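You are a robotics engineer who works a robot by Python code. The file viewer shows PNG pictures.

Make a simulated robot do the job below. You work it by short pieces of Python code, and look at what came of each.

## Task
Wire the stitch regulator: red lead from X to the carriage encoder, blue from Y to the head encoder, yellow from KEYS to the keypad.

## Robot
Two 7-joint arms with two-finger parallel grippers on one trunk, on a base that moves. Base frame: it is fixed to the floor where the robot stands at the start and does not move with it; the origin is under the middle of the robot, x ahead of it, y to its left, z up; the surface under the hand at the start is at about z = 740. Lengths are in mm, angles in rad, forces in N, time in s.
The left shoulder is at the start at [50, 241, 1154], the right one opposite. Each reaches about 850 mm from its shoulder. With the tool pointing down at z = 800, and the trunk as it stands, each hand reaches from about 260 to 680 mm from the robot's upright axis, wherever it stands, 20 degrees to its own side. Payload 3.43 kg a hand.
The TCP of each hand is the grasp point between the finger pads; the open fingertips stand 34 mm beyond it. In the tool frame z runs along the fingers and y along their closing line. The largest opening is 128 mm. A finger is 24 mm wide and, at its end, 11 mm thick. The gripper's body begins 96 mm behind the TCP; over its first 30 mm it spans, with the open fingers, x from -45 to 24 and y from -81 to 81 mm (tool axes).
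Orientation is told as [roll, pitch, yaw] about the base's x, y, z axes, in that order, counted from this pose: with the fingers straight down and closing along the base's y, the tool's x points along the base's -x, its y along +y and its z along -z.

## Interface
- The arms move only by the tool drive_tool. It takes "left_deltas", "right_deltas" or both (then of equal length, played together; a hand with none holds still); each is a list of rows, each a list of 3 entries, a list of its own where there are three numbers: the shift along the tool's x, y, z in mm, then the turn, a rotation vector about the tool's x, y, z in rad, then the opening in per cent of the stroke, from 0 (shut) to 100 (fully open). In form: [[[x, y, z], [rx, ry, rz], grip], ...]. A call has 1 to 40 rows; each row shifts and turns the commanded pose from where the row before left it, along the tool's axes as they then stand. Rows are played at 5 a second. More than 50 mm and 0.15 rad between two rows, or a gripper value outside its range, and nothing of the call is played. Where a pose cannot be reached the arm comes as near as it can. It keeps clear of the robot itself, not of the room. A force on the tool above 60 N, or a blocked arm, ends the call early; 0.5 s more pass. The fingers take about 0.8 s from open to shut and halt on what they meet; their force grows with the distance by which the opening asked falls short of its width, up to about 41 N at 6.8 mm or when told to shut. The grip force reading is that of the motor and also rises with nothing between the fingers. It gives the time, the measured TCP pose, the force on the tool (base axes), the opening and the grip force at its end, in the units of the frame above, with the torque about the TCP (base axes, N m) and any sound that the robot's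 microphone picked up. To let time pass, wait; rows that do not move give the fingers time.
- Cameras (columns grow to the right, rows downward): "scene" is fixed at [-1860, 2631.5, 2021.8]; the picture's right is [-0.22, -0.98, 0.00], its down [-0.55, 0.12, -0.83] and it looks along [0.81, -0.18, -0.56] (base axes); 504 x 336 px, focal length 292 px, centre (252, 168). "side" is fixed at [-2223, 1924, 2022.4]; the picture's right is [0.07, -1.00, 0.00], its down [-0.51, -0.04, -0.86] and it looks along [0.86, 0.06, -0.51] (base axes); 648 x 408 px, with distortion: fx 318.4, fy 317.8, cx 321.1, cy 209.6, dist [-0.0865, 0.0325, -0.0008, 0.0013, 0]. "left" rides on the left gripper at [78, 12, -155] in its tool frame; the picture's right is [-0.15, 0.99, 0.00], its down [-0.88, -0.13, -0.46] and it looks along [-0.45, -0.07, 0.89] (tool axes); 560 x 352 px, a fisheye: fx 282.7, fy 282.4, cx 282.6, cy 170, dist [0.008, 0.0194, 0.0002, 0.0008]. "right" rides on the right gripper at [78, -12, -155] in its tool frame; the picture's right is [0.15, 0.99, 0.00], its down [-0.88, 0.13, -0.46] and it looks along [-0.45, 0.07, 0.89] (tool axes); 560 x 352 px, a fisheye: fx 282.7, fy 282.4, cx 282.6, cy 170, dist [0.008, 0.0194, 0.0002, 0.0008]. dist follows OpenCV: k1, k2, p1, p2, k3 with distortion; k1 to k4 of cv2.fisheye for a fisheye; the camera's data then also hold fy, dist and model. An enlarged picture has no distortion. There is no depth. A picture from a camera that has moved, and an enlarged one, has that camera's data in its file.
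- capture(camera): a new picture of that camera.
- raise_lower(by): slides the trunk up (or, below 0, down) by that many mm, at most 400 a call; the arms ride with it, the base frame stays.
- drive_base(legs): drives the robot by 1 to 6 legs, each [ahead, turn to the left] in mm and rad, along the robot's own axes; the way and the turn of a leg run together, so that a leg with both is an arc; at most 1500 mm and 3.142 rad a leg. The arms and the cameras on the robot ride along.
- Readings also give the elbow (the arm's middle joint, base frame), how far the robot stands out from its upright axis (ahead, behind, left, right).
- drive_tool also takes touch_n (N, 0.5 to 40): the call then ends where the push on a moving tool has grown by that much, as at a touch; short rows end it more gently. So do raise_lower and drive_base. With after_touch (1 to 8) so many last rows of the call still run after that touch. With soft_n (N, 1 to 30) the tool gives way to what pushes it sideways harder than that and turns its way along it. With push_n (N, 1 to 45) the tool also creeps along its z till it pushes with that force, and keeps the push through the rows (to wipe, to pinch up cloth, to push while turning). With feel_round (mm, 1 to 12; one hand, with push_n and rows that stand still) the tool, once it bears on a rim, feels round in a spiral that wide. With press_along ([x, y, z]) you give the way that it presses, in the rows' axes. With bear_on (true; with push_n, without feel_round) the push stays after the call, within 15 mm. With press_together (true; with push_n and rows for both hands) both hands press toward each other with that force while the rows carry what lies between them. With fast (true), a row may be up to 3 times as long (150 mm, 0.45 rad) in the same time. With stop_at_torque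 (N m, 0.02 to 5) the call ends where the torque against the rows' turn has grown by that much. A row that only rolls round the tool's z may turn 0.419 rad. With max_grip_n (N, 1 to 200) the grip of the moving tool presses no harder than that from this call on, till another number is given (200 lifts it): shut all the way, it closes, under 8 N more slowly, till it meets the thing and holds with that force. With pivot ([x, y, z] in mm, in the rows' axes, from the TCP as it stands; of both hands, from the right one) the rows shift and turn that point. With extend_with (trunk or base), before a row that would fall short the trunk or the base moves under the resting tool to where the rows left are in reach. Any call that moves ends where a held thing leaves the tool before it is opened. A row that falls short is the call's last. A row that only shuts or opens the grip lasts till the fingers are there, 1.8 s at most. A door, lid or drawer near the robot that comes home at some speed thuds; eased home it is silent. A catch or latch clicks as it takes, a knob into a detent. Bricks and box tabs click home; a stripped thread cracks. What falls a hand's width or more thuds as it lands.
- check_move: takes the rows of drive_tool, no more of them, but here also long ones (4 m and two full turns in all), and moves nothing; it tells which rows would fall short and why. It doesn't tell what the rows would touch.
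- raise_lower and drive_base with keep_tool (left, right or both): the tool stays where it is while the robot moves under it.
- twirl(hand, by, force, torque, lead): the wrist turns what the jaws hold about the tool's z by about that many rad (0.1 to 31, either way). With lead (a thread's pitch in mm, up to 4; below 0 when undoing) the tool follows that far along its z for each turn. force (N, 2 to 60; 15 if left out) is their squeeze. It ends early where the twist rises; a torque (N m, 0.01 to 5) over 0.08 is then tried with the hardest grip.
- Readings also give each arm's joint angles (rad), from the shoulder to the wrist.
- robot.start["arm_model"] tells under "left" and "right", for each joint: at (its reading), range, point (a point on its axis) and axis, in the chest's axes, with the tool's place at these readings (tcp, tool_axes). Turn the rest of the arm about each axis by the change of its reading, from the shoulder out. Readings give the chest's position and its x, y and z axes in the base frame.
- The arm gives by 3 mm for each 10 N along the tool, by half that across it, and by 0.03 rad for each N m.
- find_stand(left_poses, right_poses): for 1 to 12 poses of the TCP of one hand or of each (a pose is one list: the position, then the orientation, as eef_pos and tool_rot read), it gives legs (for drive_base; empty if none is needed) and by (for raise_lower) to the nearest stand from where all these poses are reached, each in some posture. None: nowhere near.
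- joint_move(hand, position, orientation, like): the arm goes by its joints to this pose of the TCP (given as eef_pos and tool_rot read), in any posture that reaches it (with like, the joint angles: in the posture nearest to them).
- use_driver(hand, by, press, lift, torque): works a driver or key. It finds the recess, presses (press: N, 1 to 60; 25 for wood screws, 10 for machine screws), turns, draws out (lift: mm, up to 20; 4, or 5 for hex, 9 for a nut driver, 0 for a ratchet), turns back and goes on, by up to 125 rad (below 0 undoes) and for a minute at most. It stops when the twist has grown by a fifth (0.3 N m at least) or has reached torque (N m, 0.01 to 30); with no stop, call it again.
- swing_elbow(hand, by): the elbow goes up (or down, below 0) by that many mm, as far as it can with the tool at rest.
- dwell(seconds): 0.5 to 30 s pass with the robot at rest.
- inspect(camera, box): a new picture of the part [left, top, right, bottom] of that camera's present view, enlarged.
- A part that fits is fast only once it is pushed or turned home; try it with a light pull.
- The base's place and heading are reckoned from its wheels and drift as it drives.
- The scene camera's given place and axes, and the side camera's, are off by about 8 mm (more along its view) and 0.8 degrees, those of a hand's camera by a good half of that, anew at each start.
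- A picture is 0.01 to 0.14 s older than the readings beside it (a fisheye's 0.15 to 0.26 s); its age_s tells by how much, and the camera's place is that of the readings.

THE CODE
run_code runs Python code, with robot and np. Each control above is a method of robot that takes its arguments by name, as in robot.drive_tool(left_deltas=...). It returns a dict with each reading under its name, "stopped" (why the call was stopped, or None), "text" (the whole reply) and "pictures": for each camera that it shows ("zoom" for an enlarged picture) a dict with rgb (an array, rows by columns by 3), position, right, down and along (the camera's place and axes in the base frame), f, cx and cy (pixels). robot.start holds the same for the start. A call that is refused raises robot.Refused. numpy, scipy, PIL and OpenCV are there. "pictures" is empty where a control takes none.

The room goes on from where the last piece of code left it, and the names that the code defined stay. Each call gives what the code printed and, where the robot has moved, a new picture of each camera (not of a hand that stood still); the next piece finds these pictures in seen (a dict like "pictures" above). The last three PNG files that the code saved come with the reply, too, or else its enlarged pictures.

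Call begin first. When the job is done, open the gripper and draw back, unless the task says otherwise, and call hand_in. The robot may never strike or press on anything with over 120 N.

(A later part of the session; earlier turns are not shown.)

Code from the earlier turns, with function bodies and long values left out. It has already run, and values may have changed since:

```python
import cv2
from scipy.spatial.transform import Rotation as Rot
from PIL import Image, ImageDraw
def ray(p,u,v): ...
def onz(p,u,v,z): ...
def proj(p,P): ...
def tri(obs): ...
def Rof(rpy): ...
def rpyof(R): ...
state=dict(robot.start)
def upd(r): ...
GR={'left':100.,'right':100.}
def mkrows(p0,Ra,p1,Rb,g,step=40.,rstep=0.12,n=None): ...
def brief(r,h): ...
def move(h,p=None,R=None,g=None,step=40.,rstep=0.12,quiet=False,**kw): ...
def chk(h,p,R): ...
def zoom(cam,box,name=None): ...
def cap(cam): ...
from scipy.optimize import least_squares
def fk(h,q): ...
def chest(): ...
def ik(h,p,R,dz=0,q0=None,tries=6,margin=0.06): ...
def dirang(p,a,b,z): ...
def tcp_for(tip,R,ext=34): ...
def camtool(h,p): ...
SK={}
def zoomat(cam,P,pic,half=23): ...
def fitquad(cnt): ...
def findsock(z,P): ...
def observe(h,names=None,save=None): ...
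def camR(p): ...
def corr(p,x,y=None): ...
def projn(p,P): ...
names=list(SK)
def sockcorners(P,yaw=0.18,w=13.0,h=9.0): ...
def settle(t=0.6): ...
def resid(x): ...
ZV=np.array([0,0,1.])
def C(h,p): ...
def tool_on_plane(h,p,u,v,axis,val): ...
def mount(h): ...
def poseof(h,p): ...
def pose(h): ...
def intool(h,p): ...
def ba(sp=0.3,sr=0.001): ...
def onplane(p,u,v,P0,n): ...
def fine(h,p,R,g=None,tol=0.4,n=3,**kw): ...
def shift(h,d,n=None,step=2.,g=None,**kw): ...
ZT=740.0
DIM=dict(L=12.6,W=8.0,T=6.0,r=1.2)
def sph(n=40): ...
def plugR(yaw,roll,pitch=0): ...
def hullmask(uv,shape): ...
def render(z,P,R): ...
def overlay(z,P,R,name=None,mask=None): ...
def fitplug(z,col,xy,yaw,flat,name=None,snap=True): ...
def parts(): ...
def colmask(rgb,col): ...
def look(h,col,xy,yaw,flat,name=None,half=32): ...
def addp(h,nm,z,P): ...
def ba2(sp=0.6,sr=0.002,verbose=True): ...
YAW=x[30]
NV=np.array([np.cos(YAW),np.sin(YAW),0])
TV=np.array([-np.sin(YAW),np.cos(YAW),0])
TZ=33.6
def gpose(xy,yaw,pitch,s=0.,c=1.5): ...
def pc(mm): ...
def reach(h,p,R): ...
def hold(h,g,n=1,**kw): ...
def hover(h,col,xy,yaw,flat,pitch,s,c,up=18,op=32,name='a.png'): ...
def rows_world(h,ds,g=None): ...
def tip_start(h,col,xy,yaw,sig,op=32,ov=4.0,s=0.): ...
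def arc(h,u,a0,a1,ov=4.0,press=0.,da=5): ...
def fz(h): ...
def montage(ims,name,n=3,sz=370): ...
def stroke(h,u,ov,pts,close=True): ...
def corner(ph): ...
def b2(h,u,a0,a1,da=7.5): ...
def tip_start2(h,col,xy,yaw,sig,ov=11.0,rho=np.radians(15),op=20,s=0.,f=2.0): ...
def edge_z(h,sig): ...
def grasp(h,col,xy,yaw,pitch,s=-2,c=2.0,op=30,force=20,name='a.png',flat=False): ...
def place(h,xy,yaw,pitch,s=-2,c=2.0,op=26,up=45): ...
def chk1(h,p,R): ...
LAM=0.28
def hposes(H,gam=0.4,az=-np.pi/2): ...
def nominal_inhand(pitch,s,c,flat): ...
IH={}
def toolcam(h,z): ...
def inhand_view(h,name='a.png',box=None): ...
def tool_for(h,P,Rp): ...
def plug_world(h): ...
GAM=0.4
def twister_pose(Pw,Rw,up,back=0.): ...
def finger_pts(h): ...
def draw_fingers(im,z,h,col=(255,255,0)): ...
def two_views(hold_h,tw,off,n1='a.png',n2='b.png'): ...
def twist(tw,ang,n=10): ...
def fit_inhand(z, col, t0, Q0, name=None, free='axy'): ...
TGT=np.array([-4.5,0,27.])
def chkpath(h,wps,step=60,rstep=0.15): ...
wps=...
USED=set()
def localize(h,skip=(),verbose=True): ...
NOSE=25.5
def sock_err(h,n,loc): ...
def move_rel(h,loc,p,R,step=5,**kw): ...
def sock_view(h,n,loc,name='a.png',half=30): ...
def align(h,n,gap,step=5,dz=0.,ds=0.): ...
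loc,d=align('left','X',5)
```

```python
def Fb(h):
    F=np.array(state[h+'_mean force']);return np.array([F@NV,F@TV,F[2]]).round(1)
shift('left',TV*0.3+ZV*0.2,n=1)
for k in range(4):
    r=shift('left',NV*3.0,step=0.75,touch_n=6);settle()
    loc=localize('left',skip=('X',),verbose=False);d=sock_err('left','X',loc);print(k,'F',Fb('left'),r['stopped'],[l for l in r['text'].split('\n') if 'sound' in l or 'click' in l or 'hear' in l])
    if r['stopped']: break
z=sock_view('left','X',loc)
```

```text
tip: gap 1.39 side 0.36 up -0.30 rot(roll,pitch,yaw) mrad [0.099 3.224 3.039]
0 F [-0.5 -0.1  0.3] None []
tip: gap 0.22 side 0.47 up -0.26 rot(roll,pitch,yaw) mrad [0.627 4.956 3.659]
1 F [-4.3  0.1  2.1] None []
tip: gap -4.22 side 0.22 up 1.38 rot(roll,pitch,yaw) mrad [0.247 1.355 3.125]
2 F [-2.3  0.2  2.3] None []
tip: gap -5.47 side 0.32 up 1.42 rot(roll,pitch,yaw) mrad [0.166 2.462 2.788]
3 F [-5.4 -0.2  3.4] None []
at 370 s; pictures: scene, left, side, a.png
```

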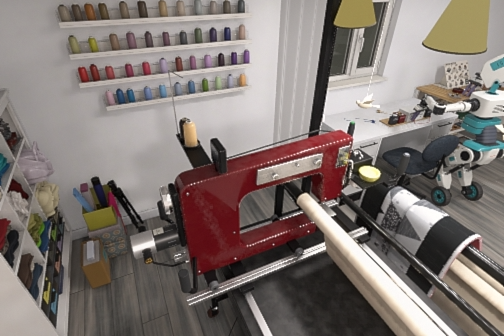

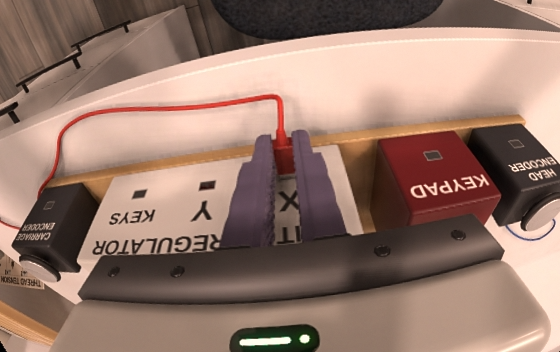

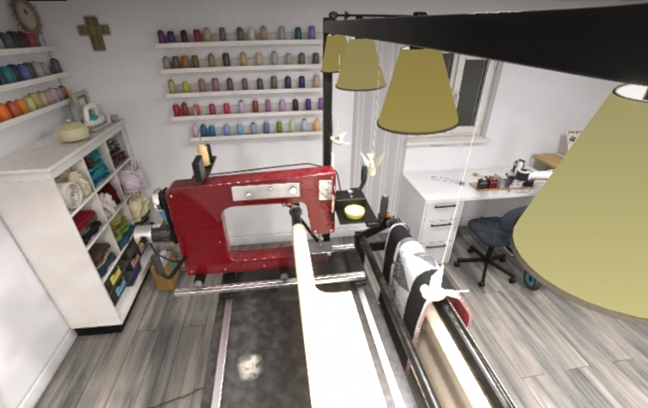

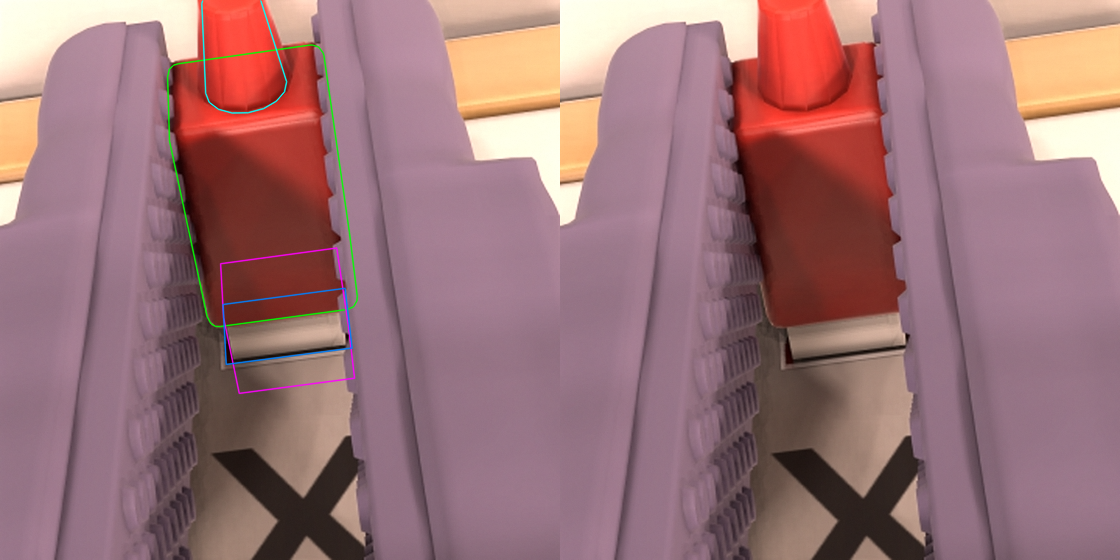

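```python
def sounds(r): return [l for l in r['text'].split('\n') if any(k in l.lower() for k in('sound','click','hear','thud','microphone'))]
def push_in(h,n,steps,dx=1.5,fmax=18):
    for k in range(steps):
        F=Fb(h);c=np.clip(F[1:]*0.2,-0.7,0.7)*(np.abs(F[1:])>1)
        r=shift(h,NV*dx+TV*c[0]+ZV*c[1],n=2,touch_n=15);s1=sounds(r);st=r['stopped'];r2=settle()
        loc=localize(h,skip=(n,),verbose=False);d=sock_err(h,n,loc);print(k,'F',Fb(h),st,s1,sounds(r2))
        if st or -Fb(h)[0]>fmax: break
    return loc
loc=push_in('left','X',7)
z=sock_view('left','X',loc)
```

```text
tip: gap -5.95 side 0.25 up 1.43 rot(roll,pitch,yaw) mrad [0.907 2.86  3.804]
0 F [-6.3  0.8  3.3] None [] []
tip: gap -6.69 side 0.29 up 1.40 rot(roll,pitch,yaw) mrad [-0.117  7.673  2.579]
1 F [-8.8 -0.2  4.2] None [] []
tip: gap -6.90 side 0.29 up 1.44 rot(roll,pitch,yaw) mrad [-0.78   9.347  2.58 ]
2 F [-8.9 -0.5  2. ] None [] []
tip: gap -9.61 side 0.44 up 1.48 rot(roll,pitch,yaw) mrad [-1.142  8.821  2.522]
3 F [-8.  -0.6  1.5] None [] []
tip: gap -11.28 side 0.39 up 1.45 rot(roll,pitch,yaw) mrad [0.059 9.431 3.332]
4 F [-8.4 -0.3  1.8] None ['heard: snap'] []
tip: gap -11.48 side 0.40 up 1.43 rot(roll,pitch,yaw) mrad [ 0.352 13.395  3.603]
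5 F [-11.3   0.9   2.7] None [] []
tip: gap -11.50 side 0.41 up 1.40 rot(roll,pitch,yaw) mrad [-0.683 19.394  2.708]
6 F [-13.2  -0.1   1.3] None [] []
at 379 s; pictures: scene, left, side, a.png
```

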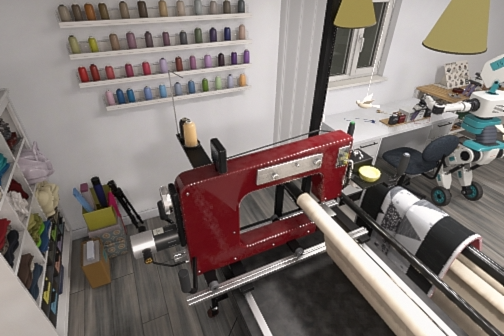

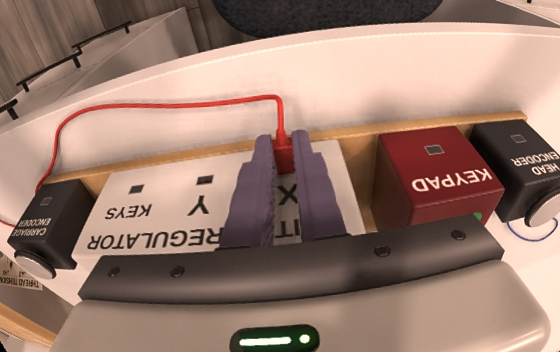

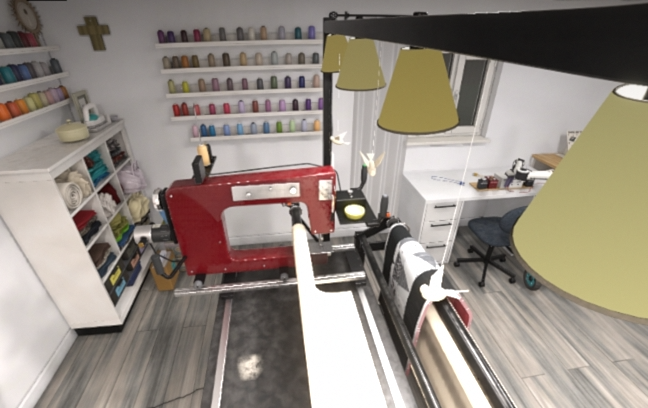

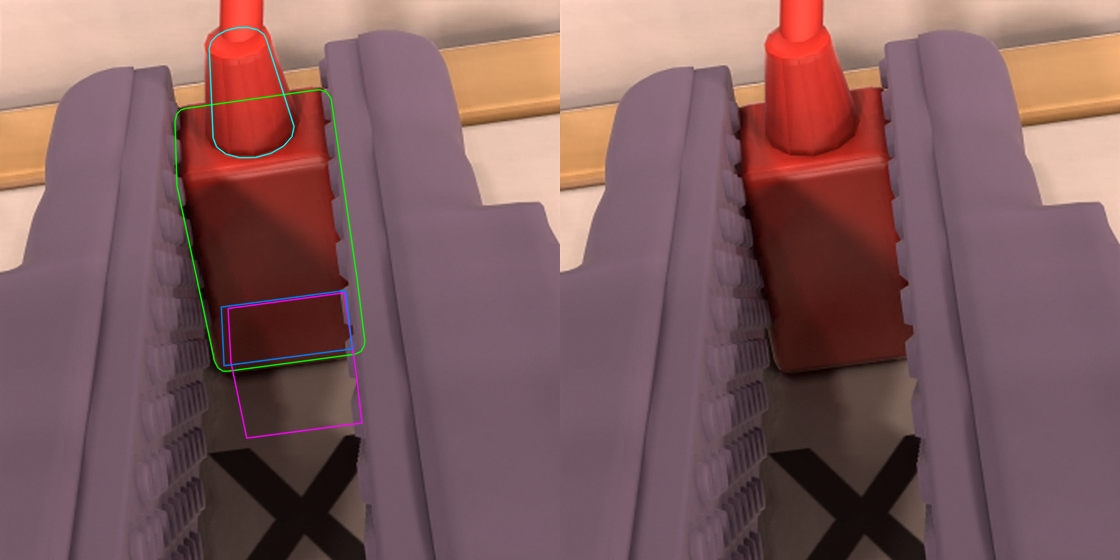

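```python
def relax_test(h,n,pull=2.0):
    for k in range(12):
        F=Fb(h)
        if F[0]>pull-0.4: break
        dx=np.clip((pull-F[0])*0.25,0.3,1.5);c=np.clip(F[1:]*0.15,-0.6,0.6)*(np.abs(F[1:])>0.8)
        r=shift(h,-NV*dx+TV*c[0]+ZV*c[1],n=1);s1=sounds(r);settle();print('F',Fb(h),s1)
    loc=localize(h,skip=(n,),verbose=False);sock_err(h,n,loc)
    shift(h,NV*(pull+2)*0.3,n=1);settle();print('F',Fb(h))
    loc=localize(h,skip=(n,),verbose=False);sock_err(h,n,loc)
def release(h,op=28):
    hold(h,pc(op),n=3,max_grip_n=200);settle()
    P,R=pose(h);r=shift(h,-R[:,2]*30,step=5,touch_n=4);print(r['stopped'])
    r=shift(h,ZV*45-NV*5,step=15);settle()
relax_test('left','X')
release('left');USED.add('X')
loc=localize('left')
IH['left']=(loc[1].T@(SK['X']-NV*12.5-loc[0]),loc[1].T@plugR(YAW,0))
z=sock_view('left','X',loc)
zz=zoom('side',[480,160,550,205],'b.png')
```

```text
F [-10.6   0.6   0.8] []
F [-6.6 -0.5 -0.5] []
F [-3.7 -0.6 -0.3] []
F [-2.2  0.1 -0.1] []
F [-2.7  0.6  0.2] []
F [2.4 0.4 0.1] []
tip: gap -11.46 side 0.38 up 1.53 rot(roll,pitch,yaw) mrad [0.075 2.624 3.478]
F [ 1.2  1.8 -0. ]
tip: gap -11.46 side 0.38 up 1.54 rot(roll,pitch,yaw) mrad [0.742 3.866 4.922]
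None
loc ['carr', 'KEYS', 'Y', 'keypad', 'head'] res [1.4 0.2 0.4 0.5 0.6] dP [ 0.571  1.172 -0.865] drot [-0.874 -0.314 -0.259]
at 391 s; pictures: scene, left, side, a.png, b.png
```

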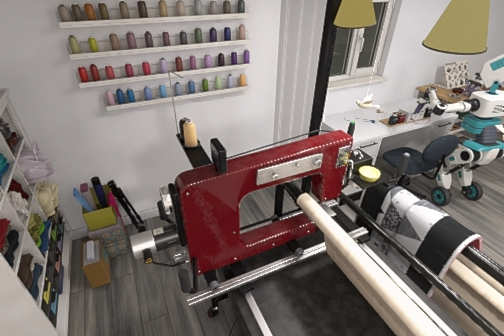

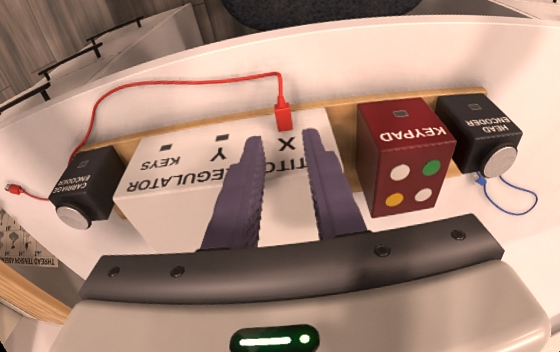

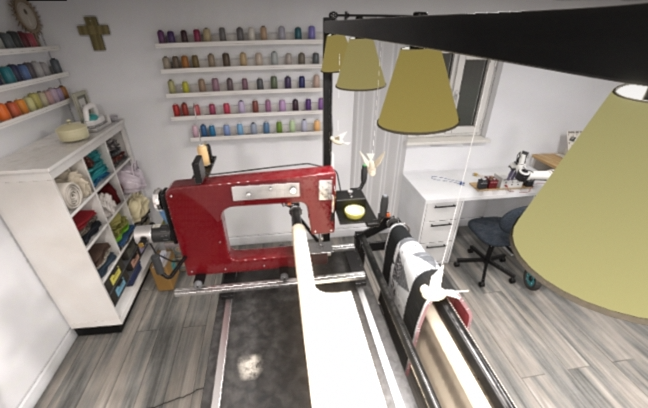

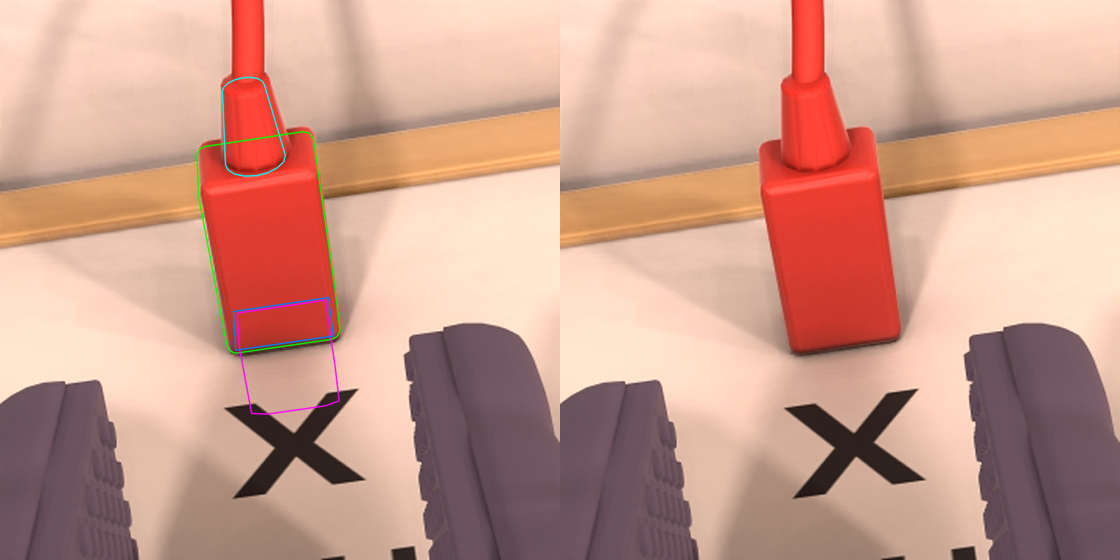

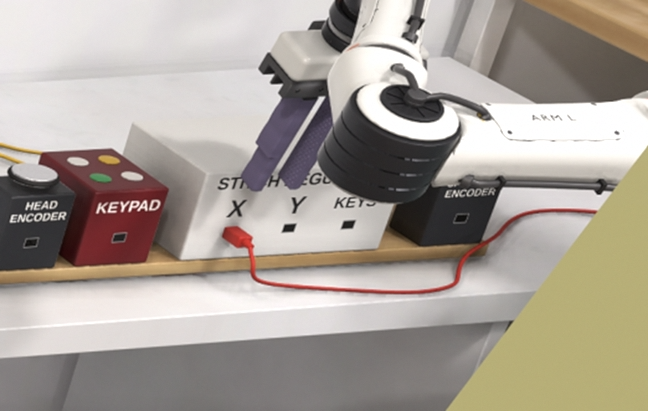

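```python
pr=C('right',cap('right'));print(onz(pr,329,112,747))
o=look('right','red',[525,-55],-1.85,False,'a.png',half=35) 
print(state['left_joint angles'],state['left_elbow'])
```

```text
[510.105 -67.943 747.   ]
plug [535.596 -56.057 747.5  ] yaw -1.777 upright fill 0.890 score 7655
[1.628, 1.721, -1.374, 2.203, 1.545, -1.559, 0.654] [25.6, 550.1, 1049.5]
at 391 s; pictures: a.png
```

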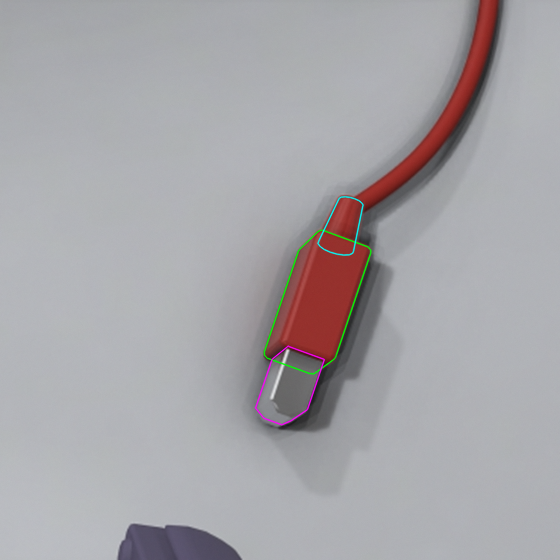

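```python
p,R=gpose(o[0],o[1],-LAM,-3,2)
wps=[([400,330,930],Rof([0,-LAM,-0.4])),([480,130,920],Rof([0,-LAM,-1.3])),(p+[0,0,60],R)]
t=chkpath('left',wps+[(p,R)]);print(t)
assert 'every row' in t
for p_,R_ in wps: r=move('left',p_,R_,g=pc(32))
o=grasp('left','red',o[0],o[1],-LAM,s=-3,c=2.0,force=25)
def nominal_inhand(pitch,s,c,flat):
    p,R=gpose(np.zeros(3),0.,pitch,s,c);P=np.array([0,0,ZT+(DIM['T'] if flat else DIM['W'])])
    return R.T@(P-p),R.T@plugR(0,0 if flat else np.pi/2)
IH['left']=nominal_inhand(-LAM,-3,2.0,False)
shift('left',[0,0,40],step=10);settle()
z=inhand_view('left','b.png')
```

```text
every row is in reach
left t 392.2 pos [400.9, 331.9, 927.6] rot [-0.006, -0.275, -0.396] F [-0.3, 0.4, 0.6] w 31.8 gf 0.0 STOP: None
left t 394.3 pos [479.3, 131.0, 919.5] rot [0.002, -0.281, -1.298] F [-0.1, -0.1, -0.6] w 31.8 gf 0.0 STOP: None
left t 396.2 pos [537.3, -43.7, 833.9] rot [-0.001, -0.278, -1.775] F [-0.2, 0.7, 0.0] w 31.8 gf 0.0 STOP: None
plug [536.38  -54.525 747.5  ] yaw -1.781 upright fill 0.992 score 22800
left t 399.4 pos [537.3, -41.8, 779.4] rot [-0.001, -0.277, -1.784] F [-0.6, 0.1, -1.1] w 30.3 gf 0.2 STOP: None
left t 401.0 pos [537.3, -41.7, 779.3] rot [-0.001, -0.277, -1.784] F [0.2, 0.2, 0.0] w 11.7 gf 24.9 STOP: None
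at 403 s; pictures: scene, left, side, a.png, b.png
```

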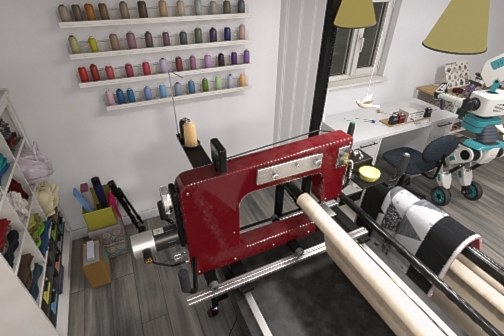

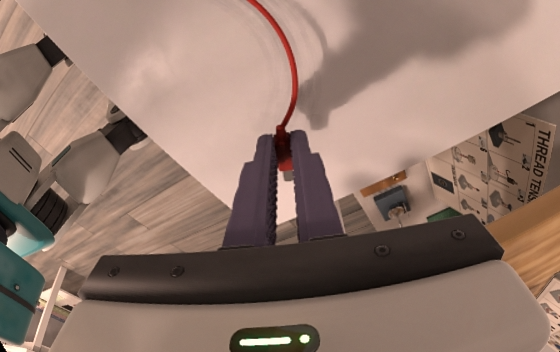

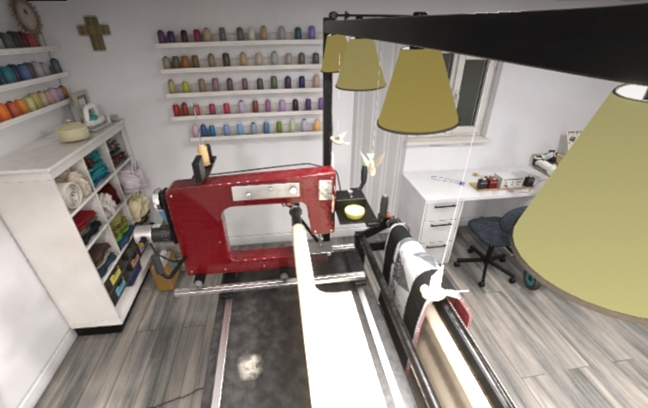

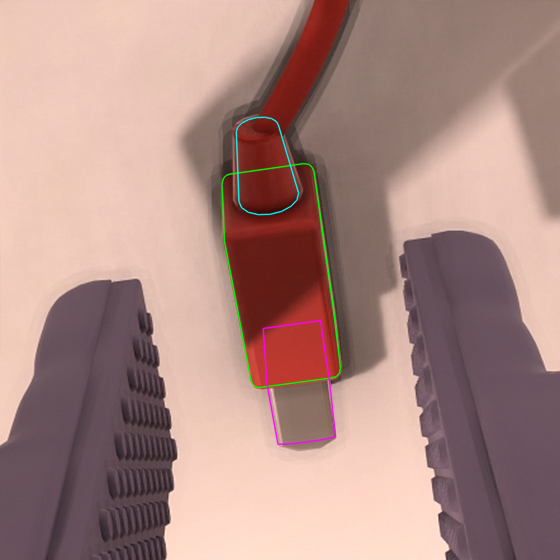

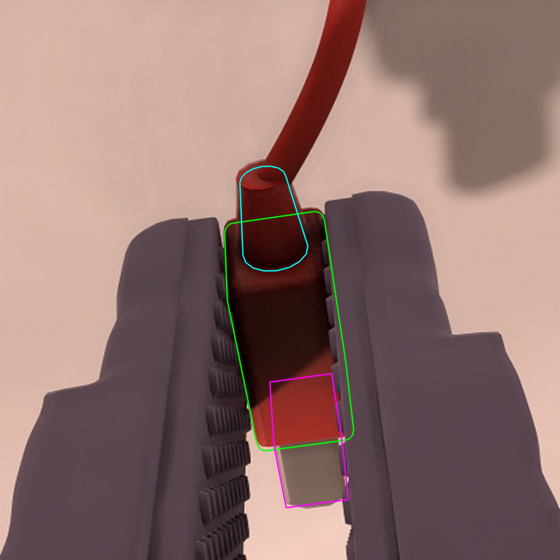

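```python
IH['left']=(IH['left'][0]+[0.4,0,0.2],IH['left'][1])
def present(H,via=(),gam=GAM,az=-np.pi/2):
    p,R=tool_for('left',H,plugR(az,np.pi/2,-gam))
    t=chkpath('left',list(via)+[(p,R)]);assert 'every row' in t,t
    for p_,R_ in list(via)+[(p,R)]:
        r=move('left',p_,R_,step=20);assert not r['stopped']
    settle()
def bring_twister(via=()):
    Pw,Rw=plug_world('left');wv=Rw[:,1]*np.sign(Rw[2,1]);off=-1.8*wv+0.6*Rw[:,0]
    wps=list(via)+[twister_pose(Pw+off,Rw,ZV,b) for b in(80,20)]
    t=chkpath('right',wps);assert 'every row' in t,t
    for p_,R_ in wps:
        r=move('right',p_,R_,g=pc(20),step=25);assert not r['stopped']
    settle();Pw,Rw=plug_world('left')
    r=move('right',*twister_pose(Pw+off,Rw,ZV,3),step=3,touch_n=3);settle()
    return tw_view()
def tw_view(name='a.png'):
    z=toolcam('right',zoom('right',[255,105,325,175]))
    Q=np.array([[0,0,-1.],[1,0,0],[0,-1,0]]).T
    P=np.array([0,0,TZ+15.5+3]);im=overlay(z,P,Q)
    Image.fromarray(np.concatenate([im,z['rgb']],1)).save(name);return z
H=np.array([455,100,930.])
present(H,via=[tool_for('left',[470,20,840],plugR(-1.65,np.pi/2,-0.1))])
z=bring_twister()
zz=zoom('side',[480,150,560,215],'b.png')
```

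```text
left t 404.6 pos [471.5, 35.6, 869.1] rot [0.001, -0.369, -1.651] F [-0.2, 0.1, -0.1] w 11.7 gf 24.1 STOP: None
left t 406.4 pos [453.4, 121.8, 953.1] rot [0.001, -0.684, -1.57] F [0.9, 0.0, 0.2] w 11.7 gf 24.1 STOP: None
right t 409.0 pos [453.1, -19.6, 978.3] rot [-0.008, 1.172, -1.575] F [-0.5, 0.7, 0.5] w 19.7 gf 0.0 STOP: None
right t 410.1 pos [452.5, 36.4, 959.4] rot [0.006, 1.162, -1.56] F [0.1, 0.7, -0.4] w 19.7 gf 0.1 STOP: None
right t 412.4 pos [454.9, 52.0, 949.3] rot [-0.01, 1.171, -1.579] F [-0.6, -0.3, 0.2] w 19.7 gf 0.0 STOP: None
at 413 s; pictures: scene, right, left, side, a.png, b.png
```

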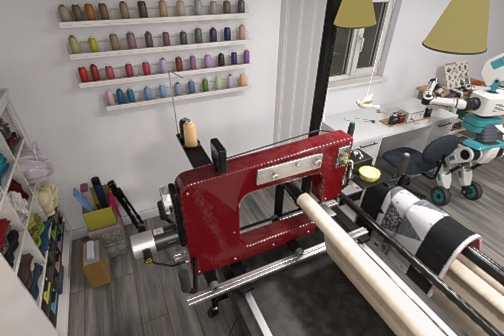

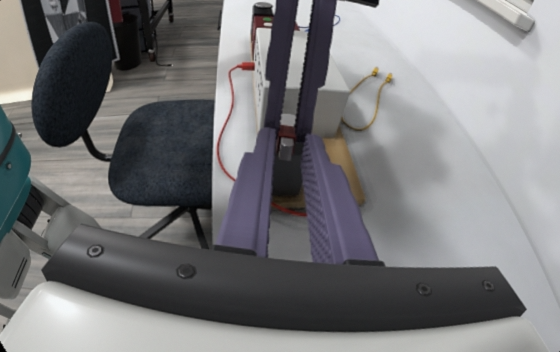

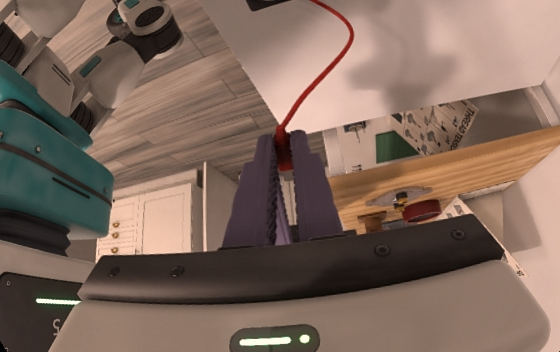

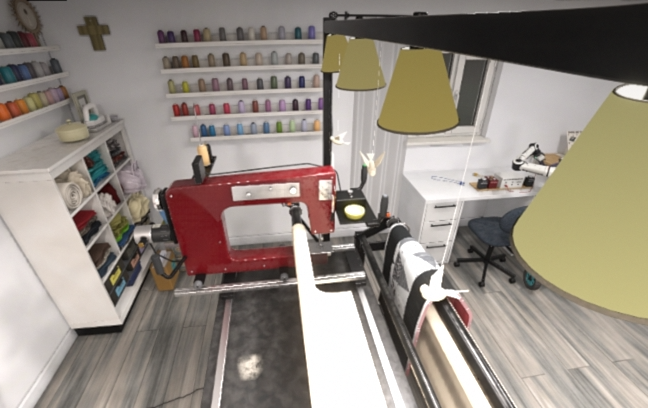

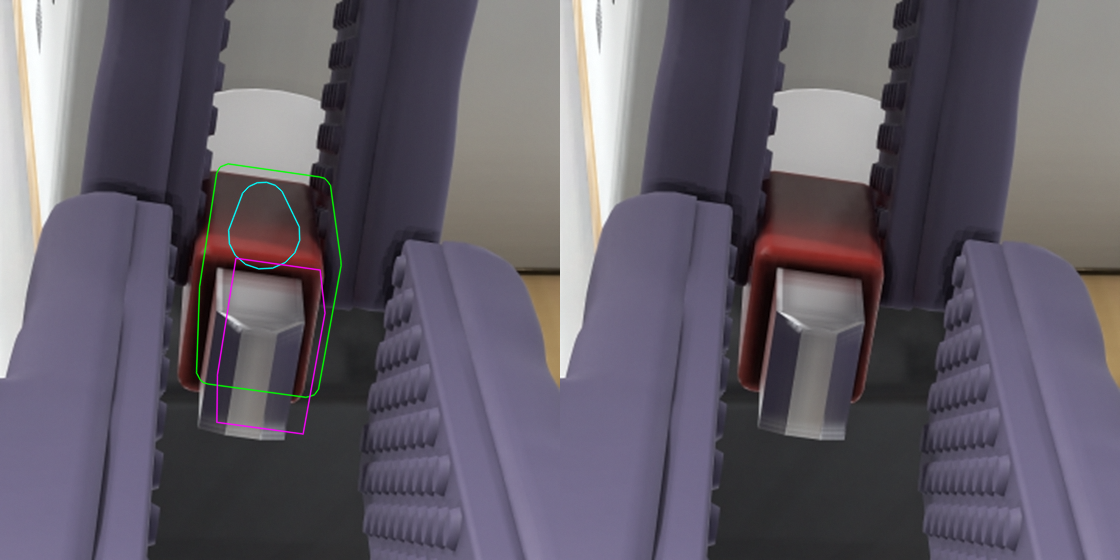

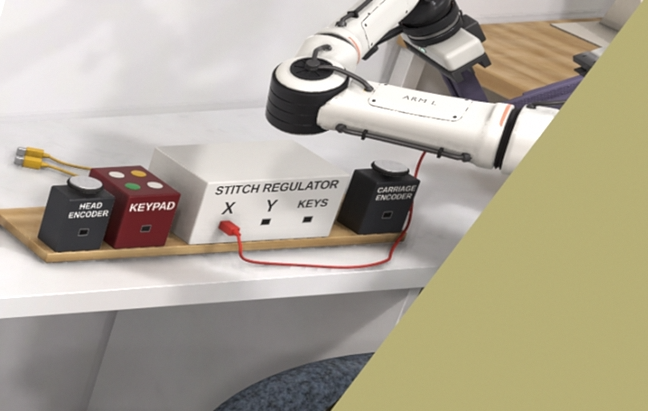

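```python
QF=nominal_inhand(-LAM,0,0,True)[1]
def do_twist(col,du,dv,sgn=1):
    # du,dv: where the nose is seen against the outline, px (right, down)
    P,R=pose('right')
    r=shift('right',R[:,2]*3.0+R[:,1]*du/10.7-R[:,0]*dv/10.7,step=1,touch_n=3);print(r['stopped'])
    r=hold('right',0,n=2,max_grip_n=25);settle()
    for h in('left','right'): print(h,state[h+'_mean force'],state[h+'_gripper_width'],state[h+'_grasp_force'])
    assert 6<state['right_gripper_width']<8.5
    t=robot.check_move(right_deltas=[[[0,0,0],[0,0,sgn*np.pi/24],0]]*12)['text'];assert 'every row' in t,t
    hold('left',pc(38),n=3,max_grip_n=200);settle()
    twist('right',sgn*np.pi/2,12);settle()
    z=toolcam('left',zoom('left',[235,105,335,205]))
    return fit_inhand(z,col,IH['left'][0],QF,'a.png')
def retake(col,t):
    P,R=pose('left')
    r=shift('left',R@(t-TGT),step=1.5,touch_n=3);print(r['stopped']);settle()
    z=toolcam('left',zoom('left',[235,105,335,205]))
    t,Q,v=fit_inhand(z,col,TGT,QF,'a.png')
    if abs(v[1])>0.5: shift('left',R[:,1]*v[1],n=1)
    r=hold('left',0,n=2,max_grip_n=40);settle()
    for h in('left','right'): print(h,state[h+'_mean force'],state[h+'_gripper_width'],state[h+'_grasp_force'])
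    assert 13<state['left_gripper_width']<15.5
    hold('right',pc(40),n=3,max_grip_n=200);settle()
    IH['left']=(np.array([t[0],0,t[2]]),QF)
    zi=inhand_view('left','b.png',box=[250,115,320,200])
    P,R=pose('right');r=shift('right',-R[:,2]*22+R[:,0]*45,step=10);settle()
    Pw,Rw=plug_world('left')
    z2=C('right',zoomat('right',Pw,C('right',cap('right')),28));im=overlay(z2,Pw,Rw);draw_fingers(im,z2,'left');Image.fromarray(np.concatenate([im,z2['rgb']],1)).save('c.png')
    return zi,z2
t,Q,v=do_twist('red',-18.5,8)
assert abs(v[0])<4 and abs(v[1])<5
zi,z2=retake('red',t)
```

```text
None
left [0.24, -0.24, -0.06] 11.7 24.6
right [-0.2, 0.08, 0.58] 7.0 28.5
right t 420.6 pos [452.5, 55.5, 948.5] rot [-1.168, 0.0, 3.136] F [-1.0, -0.1, 0.1] w 7.0 gf 29.2 STOP: None
in-hand shift along 0.07 side -0.36 yaw -0.008 fill 0.973
None
in-hand shift along -0.26 side -0.11 yaw -0.008 fill 0.973
left [-0.53, 0.01, -0.4] 13.6 41.3
right [0.5, -0.02, -0.06] 7.0 29.1
at 429 s; pictures: scene, right, left, side, a.png, b.png, c.png
```

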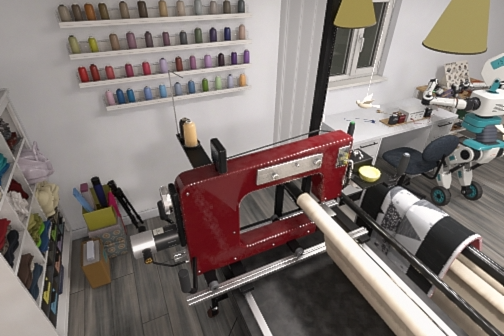

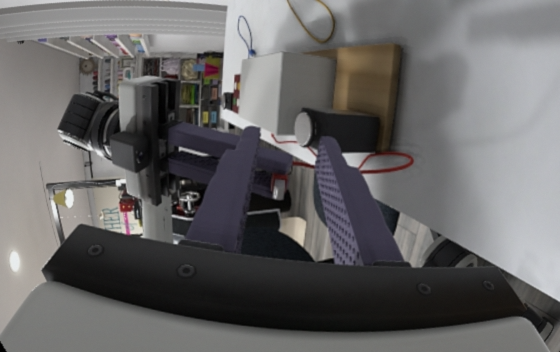

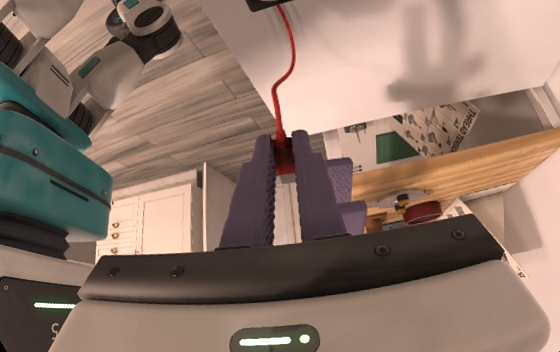

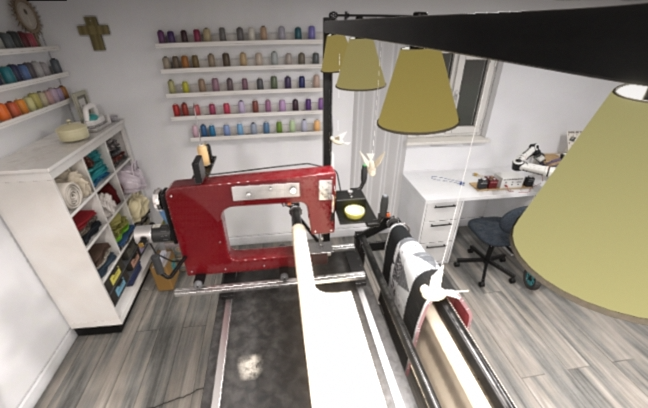

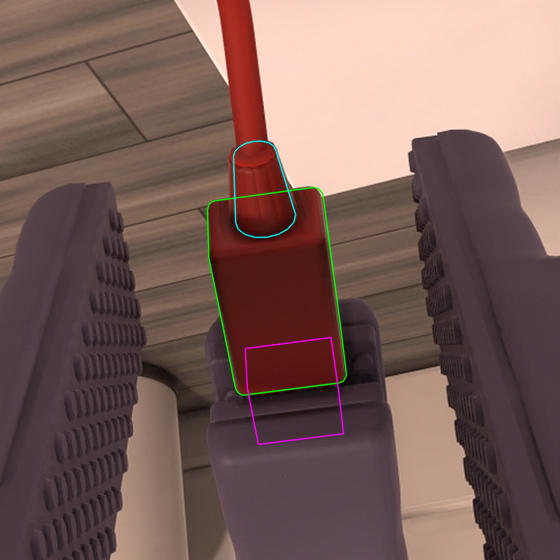

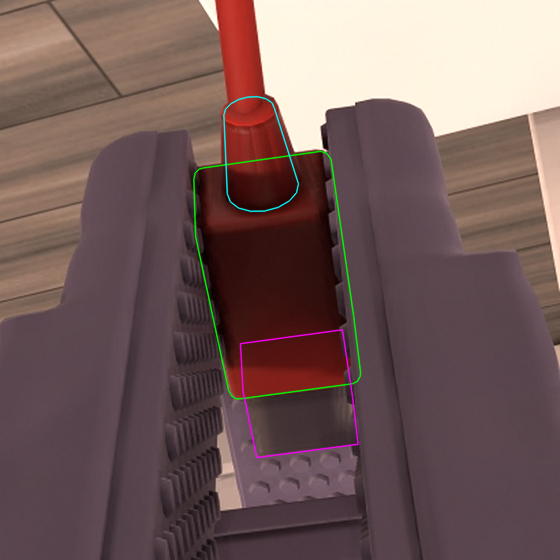

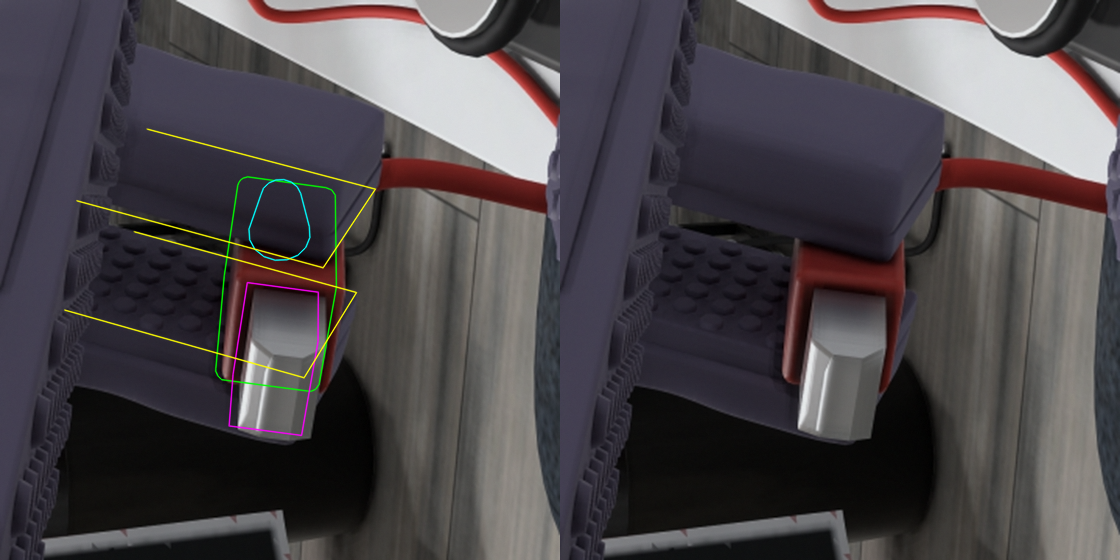

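```python
CORR=np.array([-1.1,0,2.2])
IH['left']=(IH['left'][0]+CORR,IH['left'][1])
P,R=pose('right')
r=move('right',P-R[:,2]*110+[0,0,10],R)
r=move('right',[440,-170,1000],Rof([0,0.5,-1.57]))
wps=[tool_for('left',[410,90,890],plugR(-0.7,0)),tool_for('left',[375,130,850],plugR(YAW,0)),tool_for('left',SK['carr']-NV*55+[0,0,20],plugR(YAW,0))]
t=chkpath('left',wps+[tool_for('left',SK['carr']-NV*10,plugR(YAW,0))]);print(t)
assert 'every row' in t
for p,R in wps:
    r=move('left',p,R,step=15,rstep=0.1)
    if r['stopped']: break
settle()
zz=zoom('right',[150,0,460,200],'b.png')
```

```text
right t 429.7 pos [499.4, -66.1, 1009.2] rot [-1.169, 0.003, 3.139] F [0.3, -0.2, 0.0] w 40.2 gf 0.0 STOP: None
right t 433.0 pos [438.5, -168.7, 999.8] rot [-0.002, 0.503, -1.573] F [0.2, -1.0, -0.2] w 40.2 gf 0.1 STOP: None
every row is in reach
left t 435.3 pos [399.3, 98.6, 915.5] rot [-0.001, -0.277, -0.697] F [0.5, -0.3, -1.1] w 13.6 gf 41.4 STOP: None
left t 437.5 pos [360.2, 127.2, 875.5] rot [-0.002, -0.279, 0.181] F [0.8, 0.7, 0.4] w 13.7 gf 40.8 STOP: None
left t 438.9 pos [371.2, 185.0, 834.6] rot [-0.002, -0.277, 0.179] F [0.2, -0.2, 0.2] w 13.7 gf 41.2 STOP: None
at 440 s; pictures: scene, right, left, side, b.png
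```

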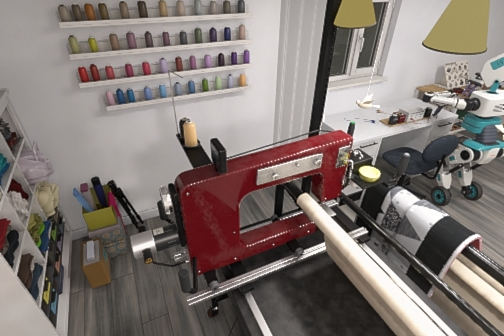

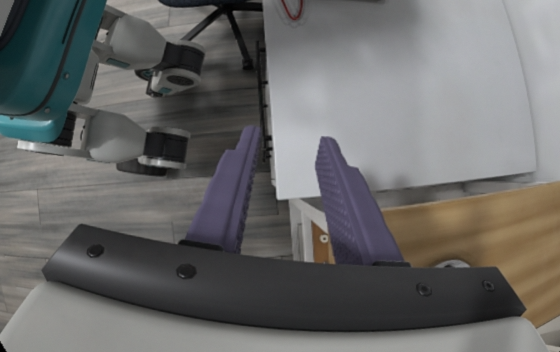

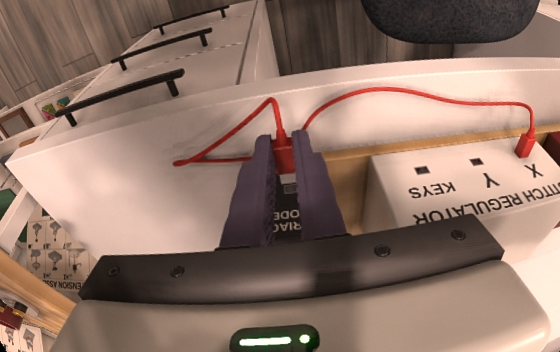

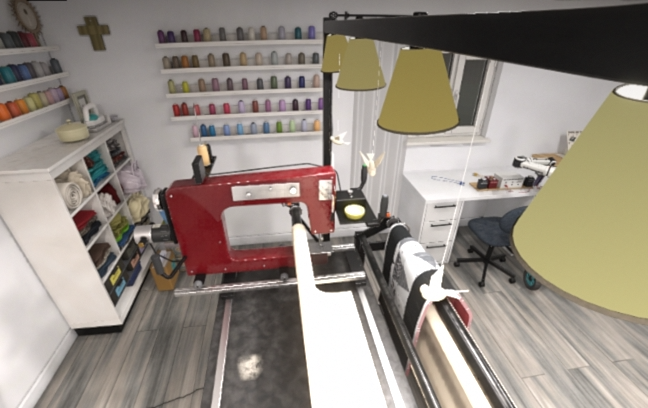

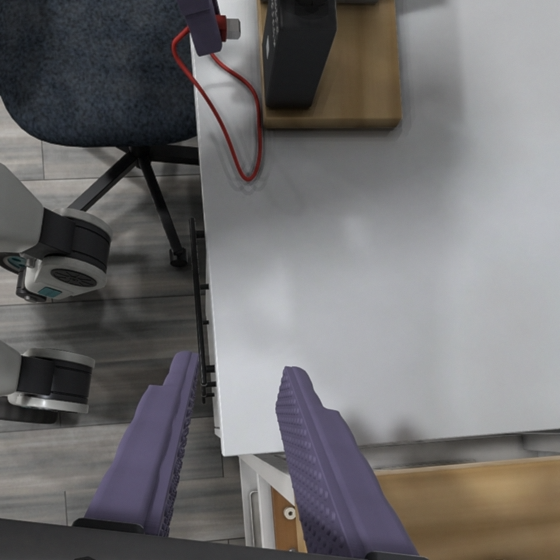

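```python
loc,d=align('left','carr',10,dz=0.2)
loc,d=align('left','carr',5,dz=0.2)
z=sock_view('left','carr',loc)
```

```text
loc ['KEYS', 'Y'] res [0.4 0.2] dP [ 0.863  0.768 -0.633] drot [ 0.239 -0.428  0.381]
tip: gap 28.79 side -0.13 up 18.79 rot(roll,pitch,yaw) mrad [-2.646 -0.157 -1.249]
loc ['KEYS', 'Y'] res [0.2 0.5] dP [-0.324 -0.044 -1.305] drot [-0.279  0.41   1.172]
tip: gap 9.20 side -0.15 up 0.44 rot(roll,pitch,yaw) mrad [ 5.772 -4.698 -0.486]
loc ['KEYS', 'Y'] res [0.2 0.2] dP [-0.435 -0.102 -1.18 ] drot [-0.611  0.464  0.849]
tip: gap 9.33 side -0.21 up 0.56 rot(roll,pitch,yaw) mrad [ 5.454 -4.586 -0.809]
loc ['KEYS', 'Y'] res [0.4 0.4] dP [ 0.41  -0.1   -1.384] drot [-0.294 -0.158 -0.092]
tip: gap 5.17 side -0.26 up -0.26 rot(roll,pitch,yaw) mrad [2.729 7.364 0.17 ]
at 443 s; pictures: scene, left, side, a.png
```

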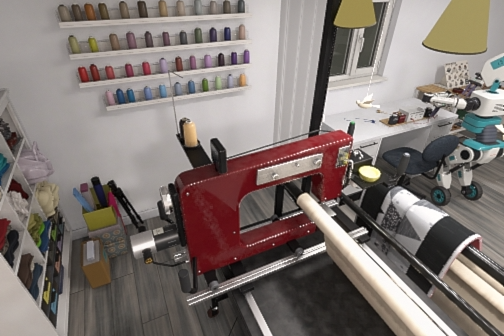

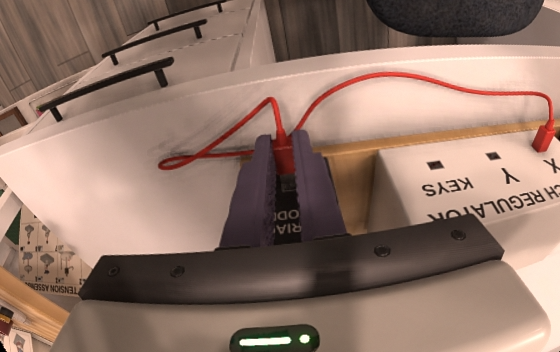

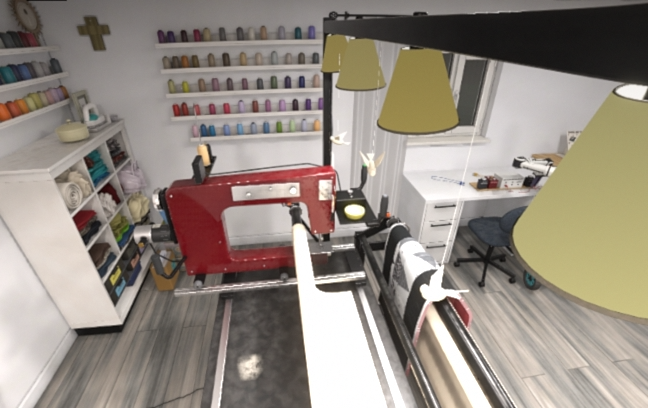

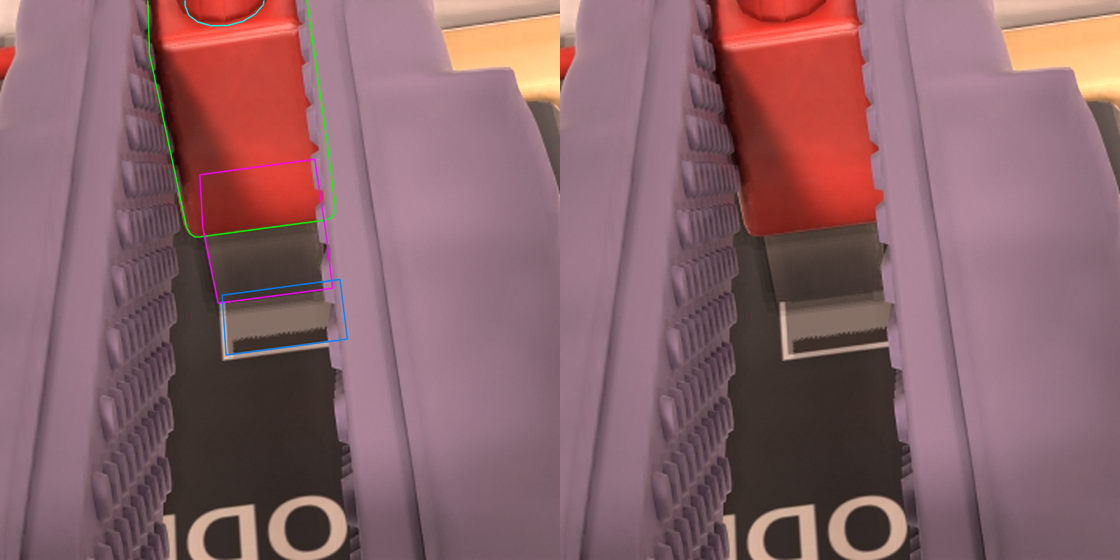

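```python
def insert(h,n,d,dz=0.2):
    shift(h,-TV*(d@TV)+ZV*(dz-d[2]),n=1)
    for k in range(3):
        r=shift(h,NV*3.0,step=0.75,touch_n=7);settle()
        loc=localize(h,skip=(n,),verbose=False);d=sock_err(h,n,loc);print(k,'F',Fb(h),r['stopped'],sounds(r))
        if r['stopped']: return loc,False
    if d@NV<1.5: return loc,False
    snap=False
    for k in range(14):
        F=Fb(h);c=np.clip(F[1:]*0.2,-0.7,0.7)*(np.abs(F[1:])>1)
        r=shift(h,NV*1.5+TV*c[0]+ZV*c[1],n=2,touch_n=15);s1=sounds(r);st=r['stopped'];s1+=sounds(settle())
        snap|=any('snap' in s for s in s1)
        loc=localize(h,skip=(n,),verbose=False);d=sock_err(h,n,loc);print(k,'F',Fb(h),st,s1)
        if st or -Fb(h)[0]>16 or (snap and -Fb(h)[0]>11): break
    return loc,snap
loc,snap=insert('left','carr',d);print('snap',snap)
z=sock_view('left','carr',loc)
```

```text
tip: gap 2.27 side 0.60 up 0.96 rot(roll,pitch,yaw) mrad [ 0.883  6.885 -0.769]
0 F [-0.2 -0.1 -0.2] None []
tip: gap 0.29 side 0.68 up -0.18 rot(roll,pitch,yaw) mrad [ 1.64   6.173 -1.466]
1 F [-0.2 -0.   0.1] None []
tip: gap -2.42 side 0.67 up 0.46 rot(roll,pitch,yaw) mrad [-0.884 10.702 -2.987]
2 F [-2.5 -0.9  0.2] None []
tip: gap -4.10 side 0.73 up -0.07 rot(roll,pitch,yaw) mrad [ 1.232 11.218 -1.028]
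0 F [-3.5 -1.2  0.3] None []
tip: gap -5.69 side 0.71 up 0.03 rot(roll,pitch,yaw) mrad [ 1.063 11.493 -0.604]
1 F [-3.3 -1.1  0.1] None []
tip: gap -6.30 side 0.51 up 0.43 rot(roll,pitch,yaw) mrad [ 0.011 11.699 -2.499]
2 F [-3.4 -1.2  0.3] None []
tip: gap -7.38 side 0.54 up 0.23 rot(roll,pitch,yaw) mrad [ 2.441 14.82  -1.153]
3 F [-5.7  0.3  1.2] None []
tip: gap -7.79 side 0.41 up 0.17 rot(roll,pitch,yaw) mrad [ 4.434 17.205 -1.547]
4 F [-7.1  0.9  1.5] None []
tip: gap -8.73 side 0.38 up 0.06 rot(roll,pitch,yaw) mrad [ 5.466 18.467  0.118]
5 F [-9.4  1.4  1.9] None []
tip: gap -8.79 side 0.23 up 0.28 rot(roll,pitch,yaw) mrad [ 3.451 19.492 -2.918]
6 F [-10.2   0.3   1.8] None []
tip: gap -11.95 side 0.23 up 0.22 rot(roll,pitch,yaw) mrad [ 2.974 21.499 -1.005]
7 F [-7.7  0.3  0. ] None ['heard: snap']
tip: gap -13.03 side 0.28 up 0.11 rot(roll,pitch,yaw) mrad [ 3.096 21.173 -2.053]
8 F [-8.1 -0.3 -0.2] None []
tip: gap -13.15 side 0.33 up 0.01 rot(roll,pitch,yaw) mrad [ 3.244 22.986 -2.288]
9 F [-10.1  -0.4   0.1] None []
tip: gap -13.17 side 0.32 up -0.18 rot(roll,pitch,yaw) mrad [ 5.71  23.852 -2.041]
10 F [-12.1   0.8   0. ] None []
snap True
at 463 s; pictures: scene, left, side, a.png
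```

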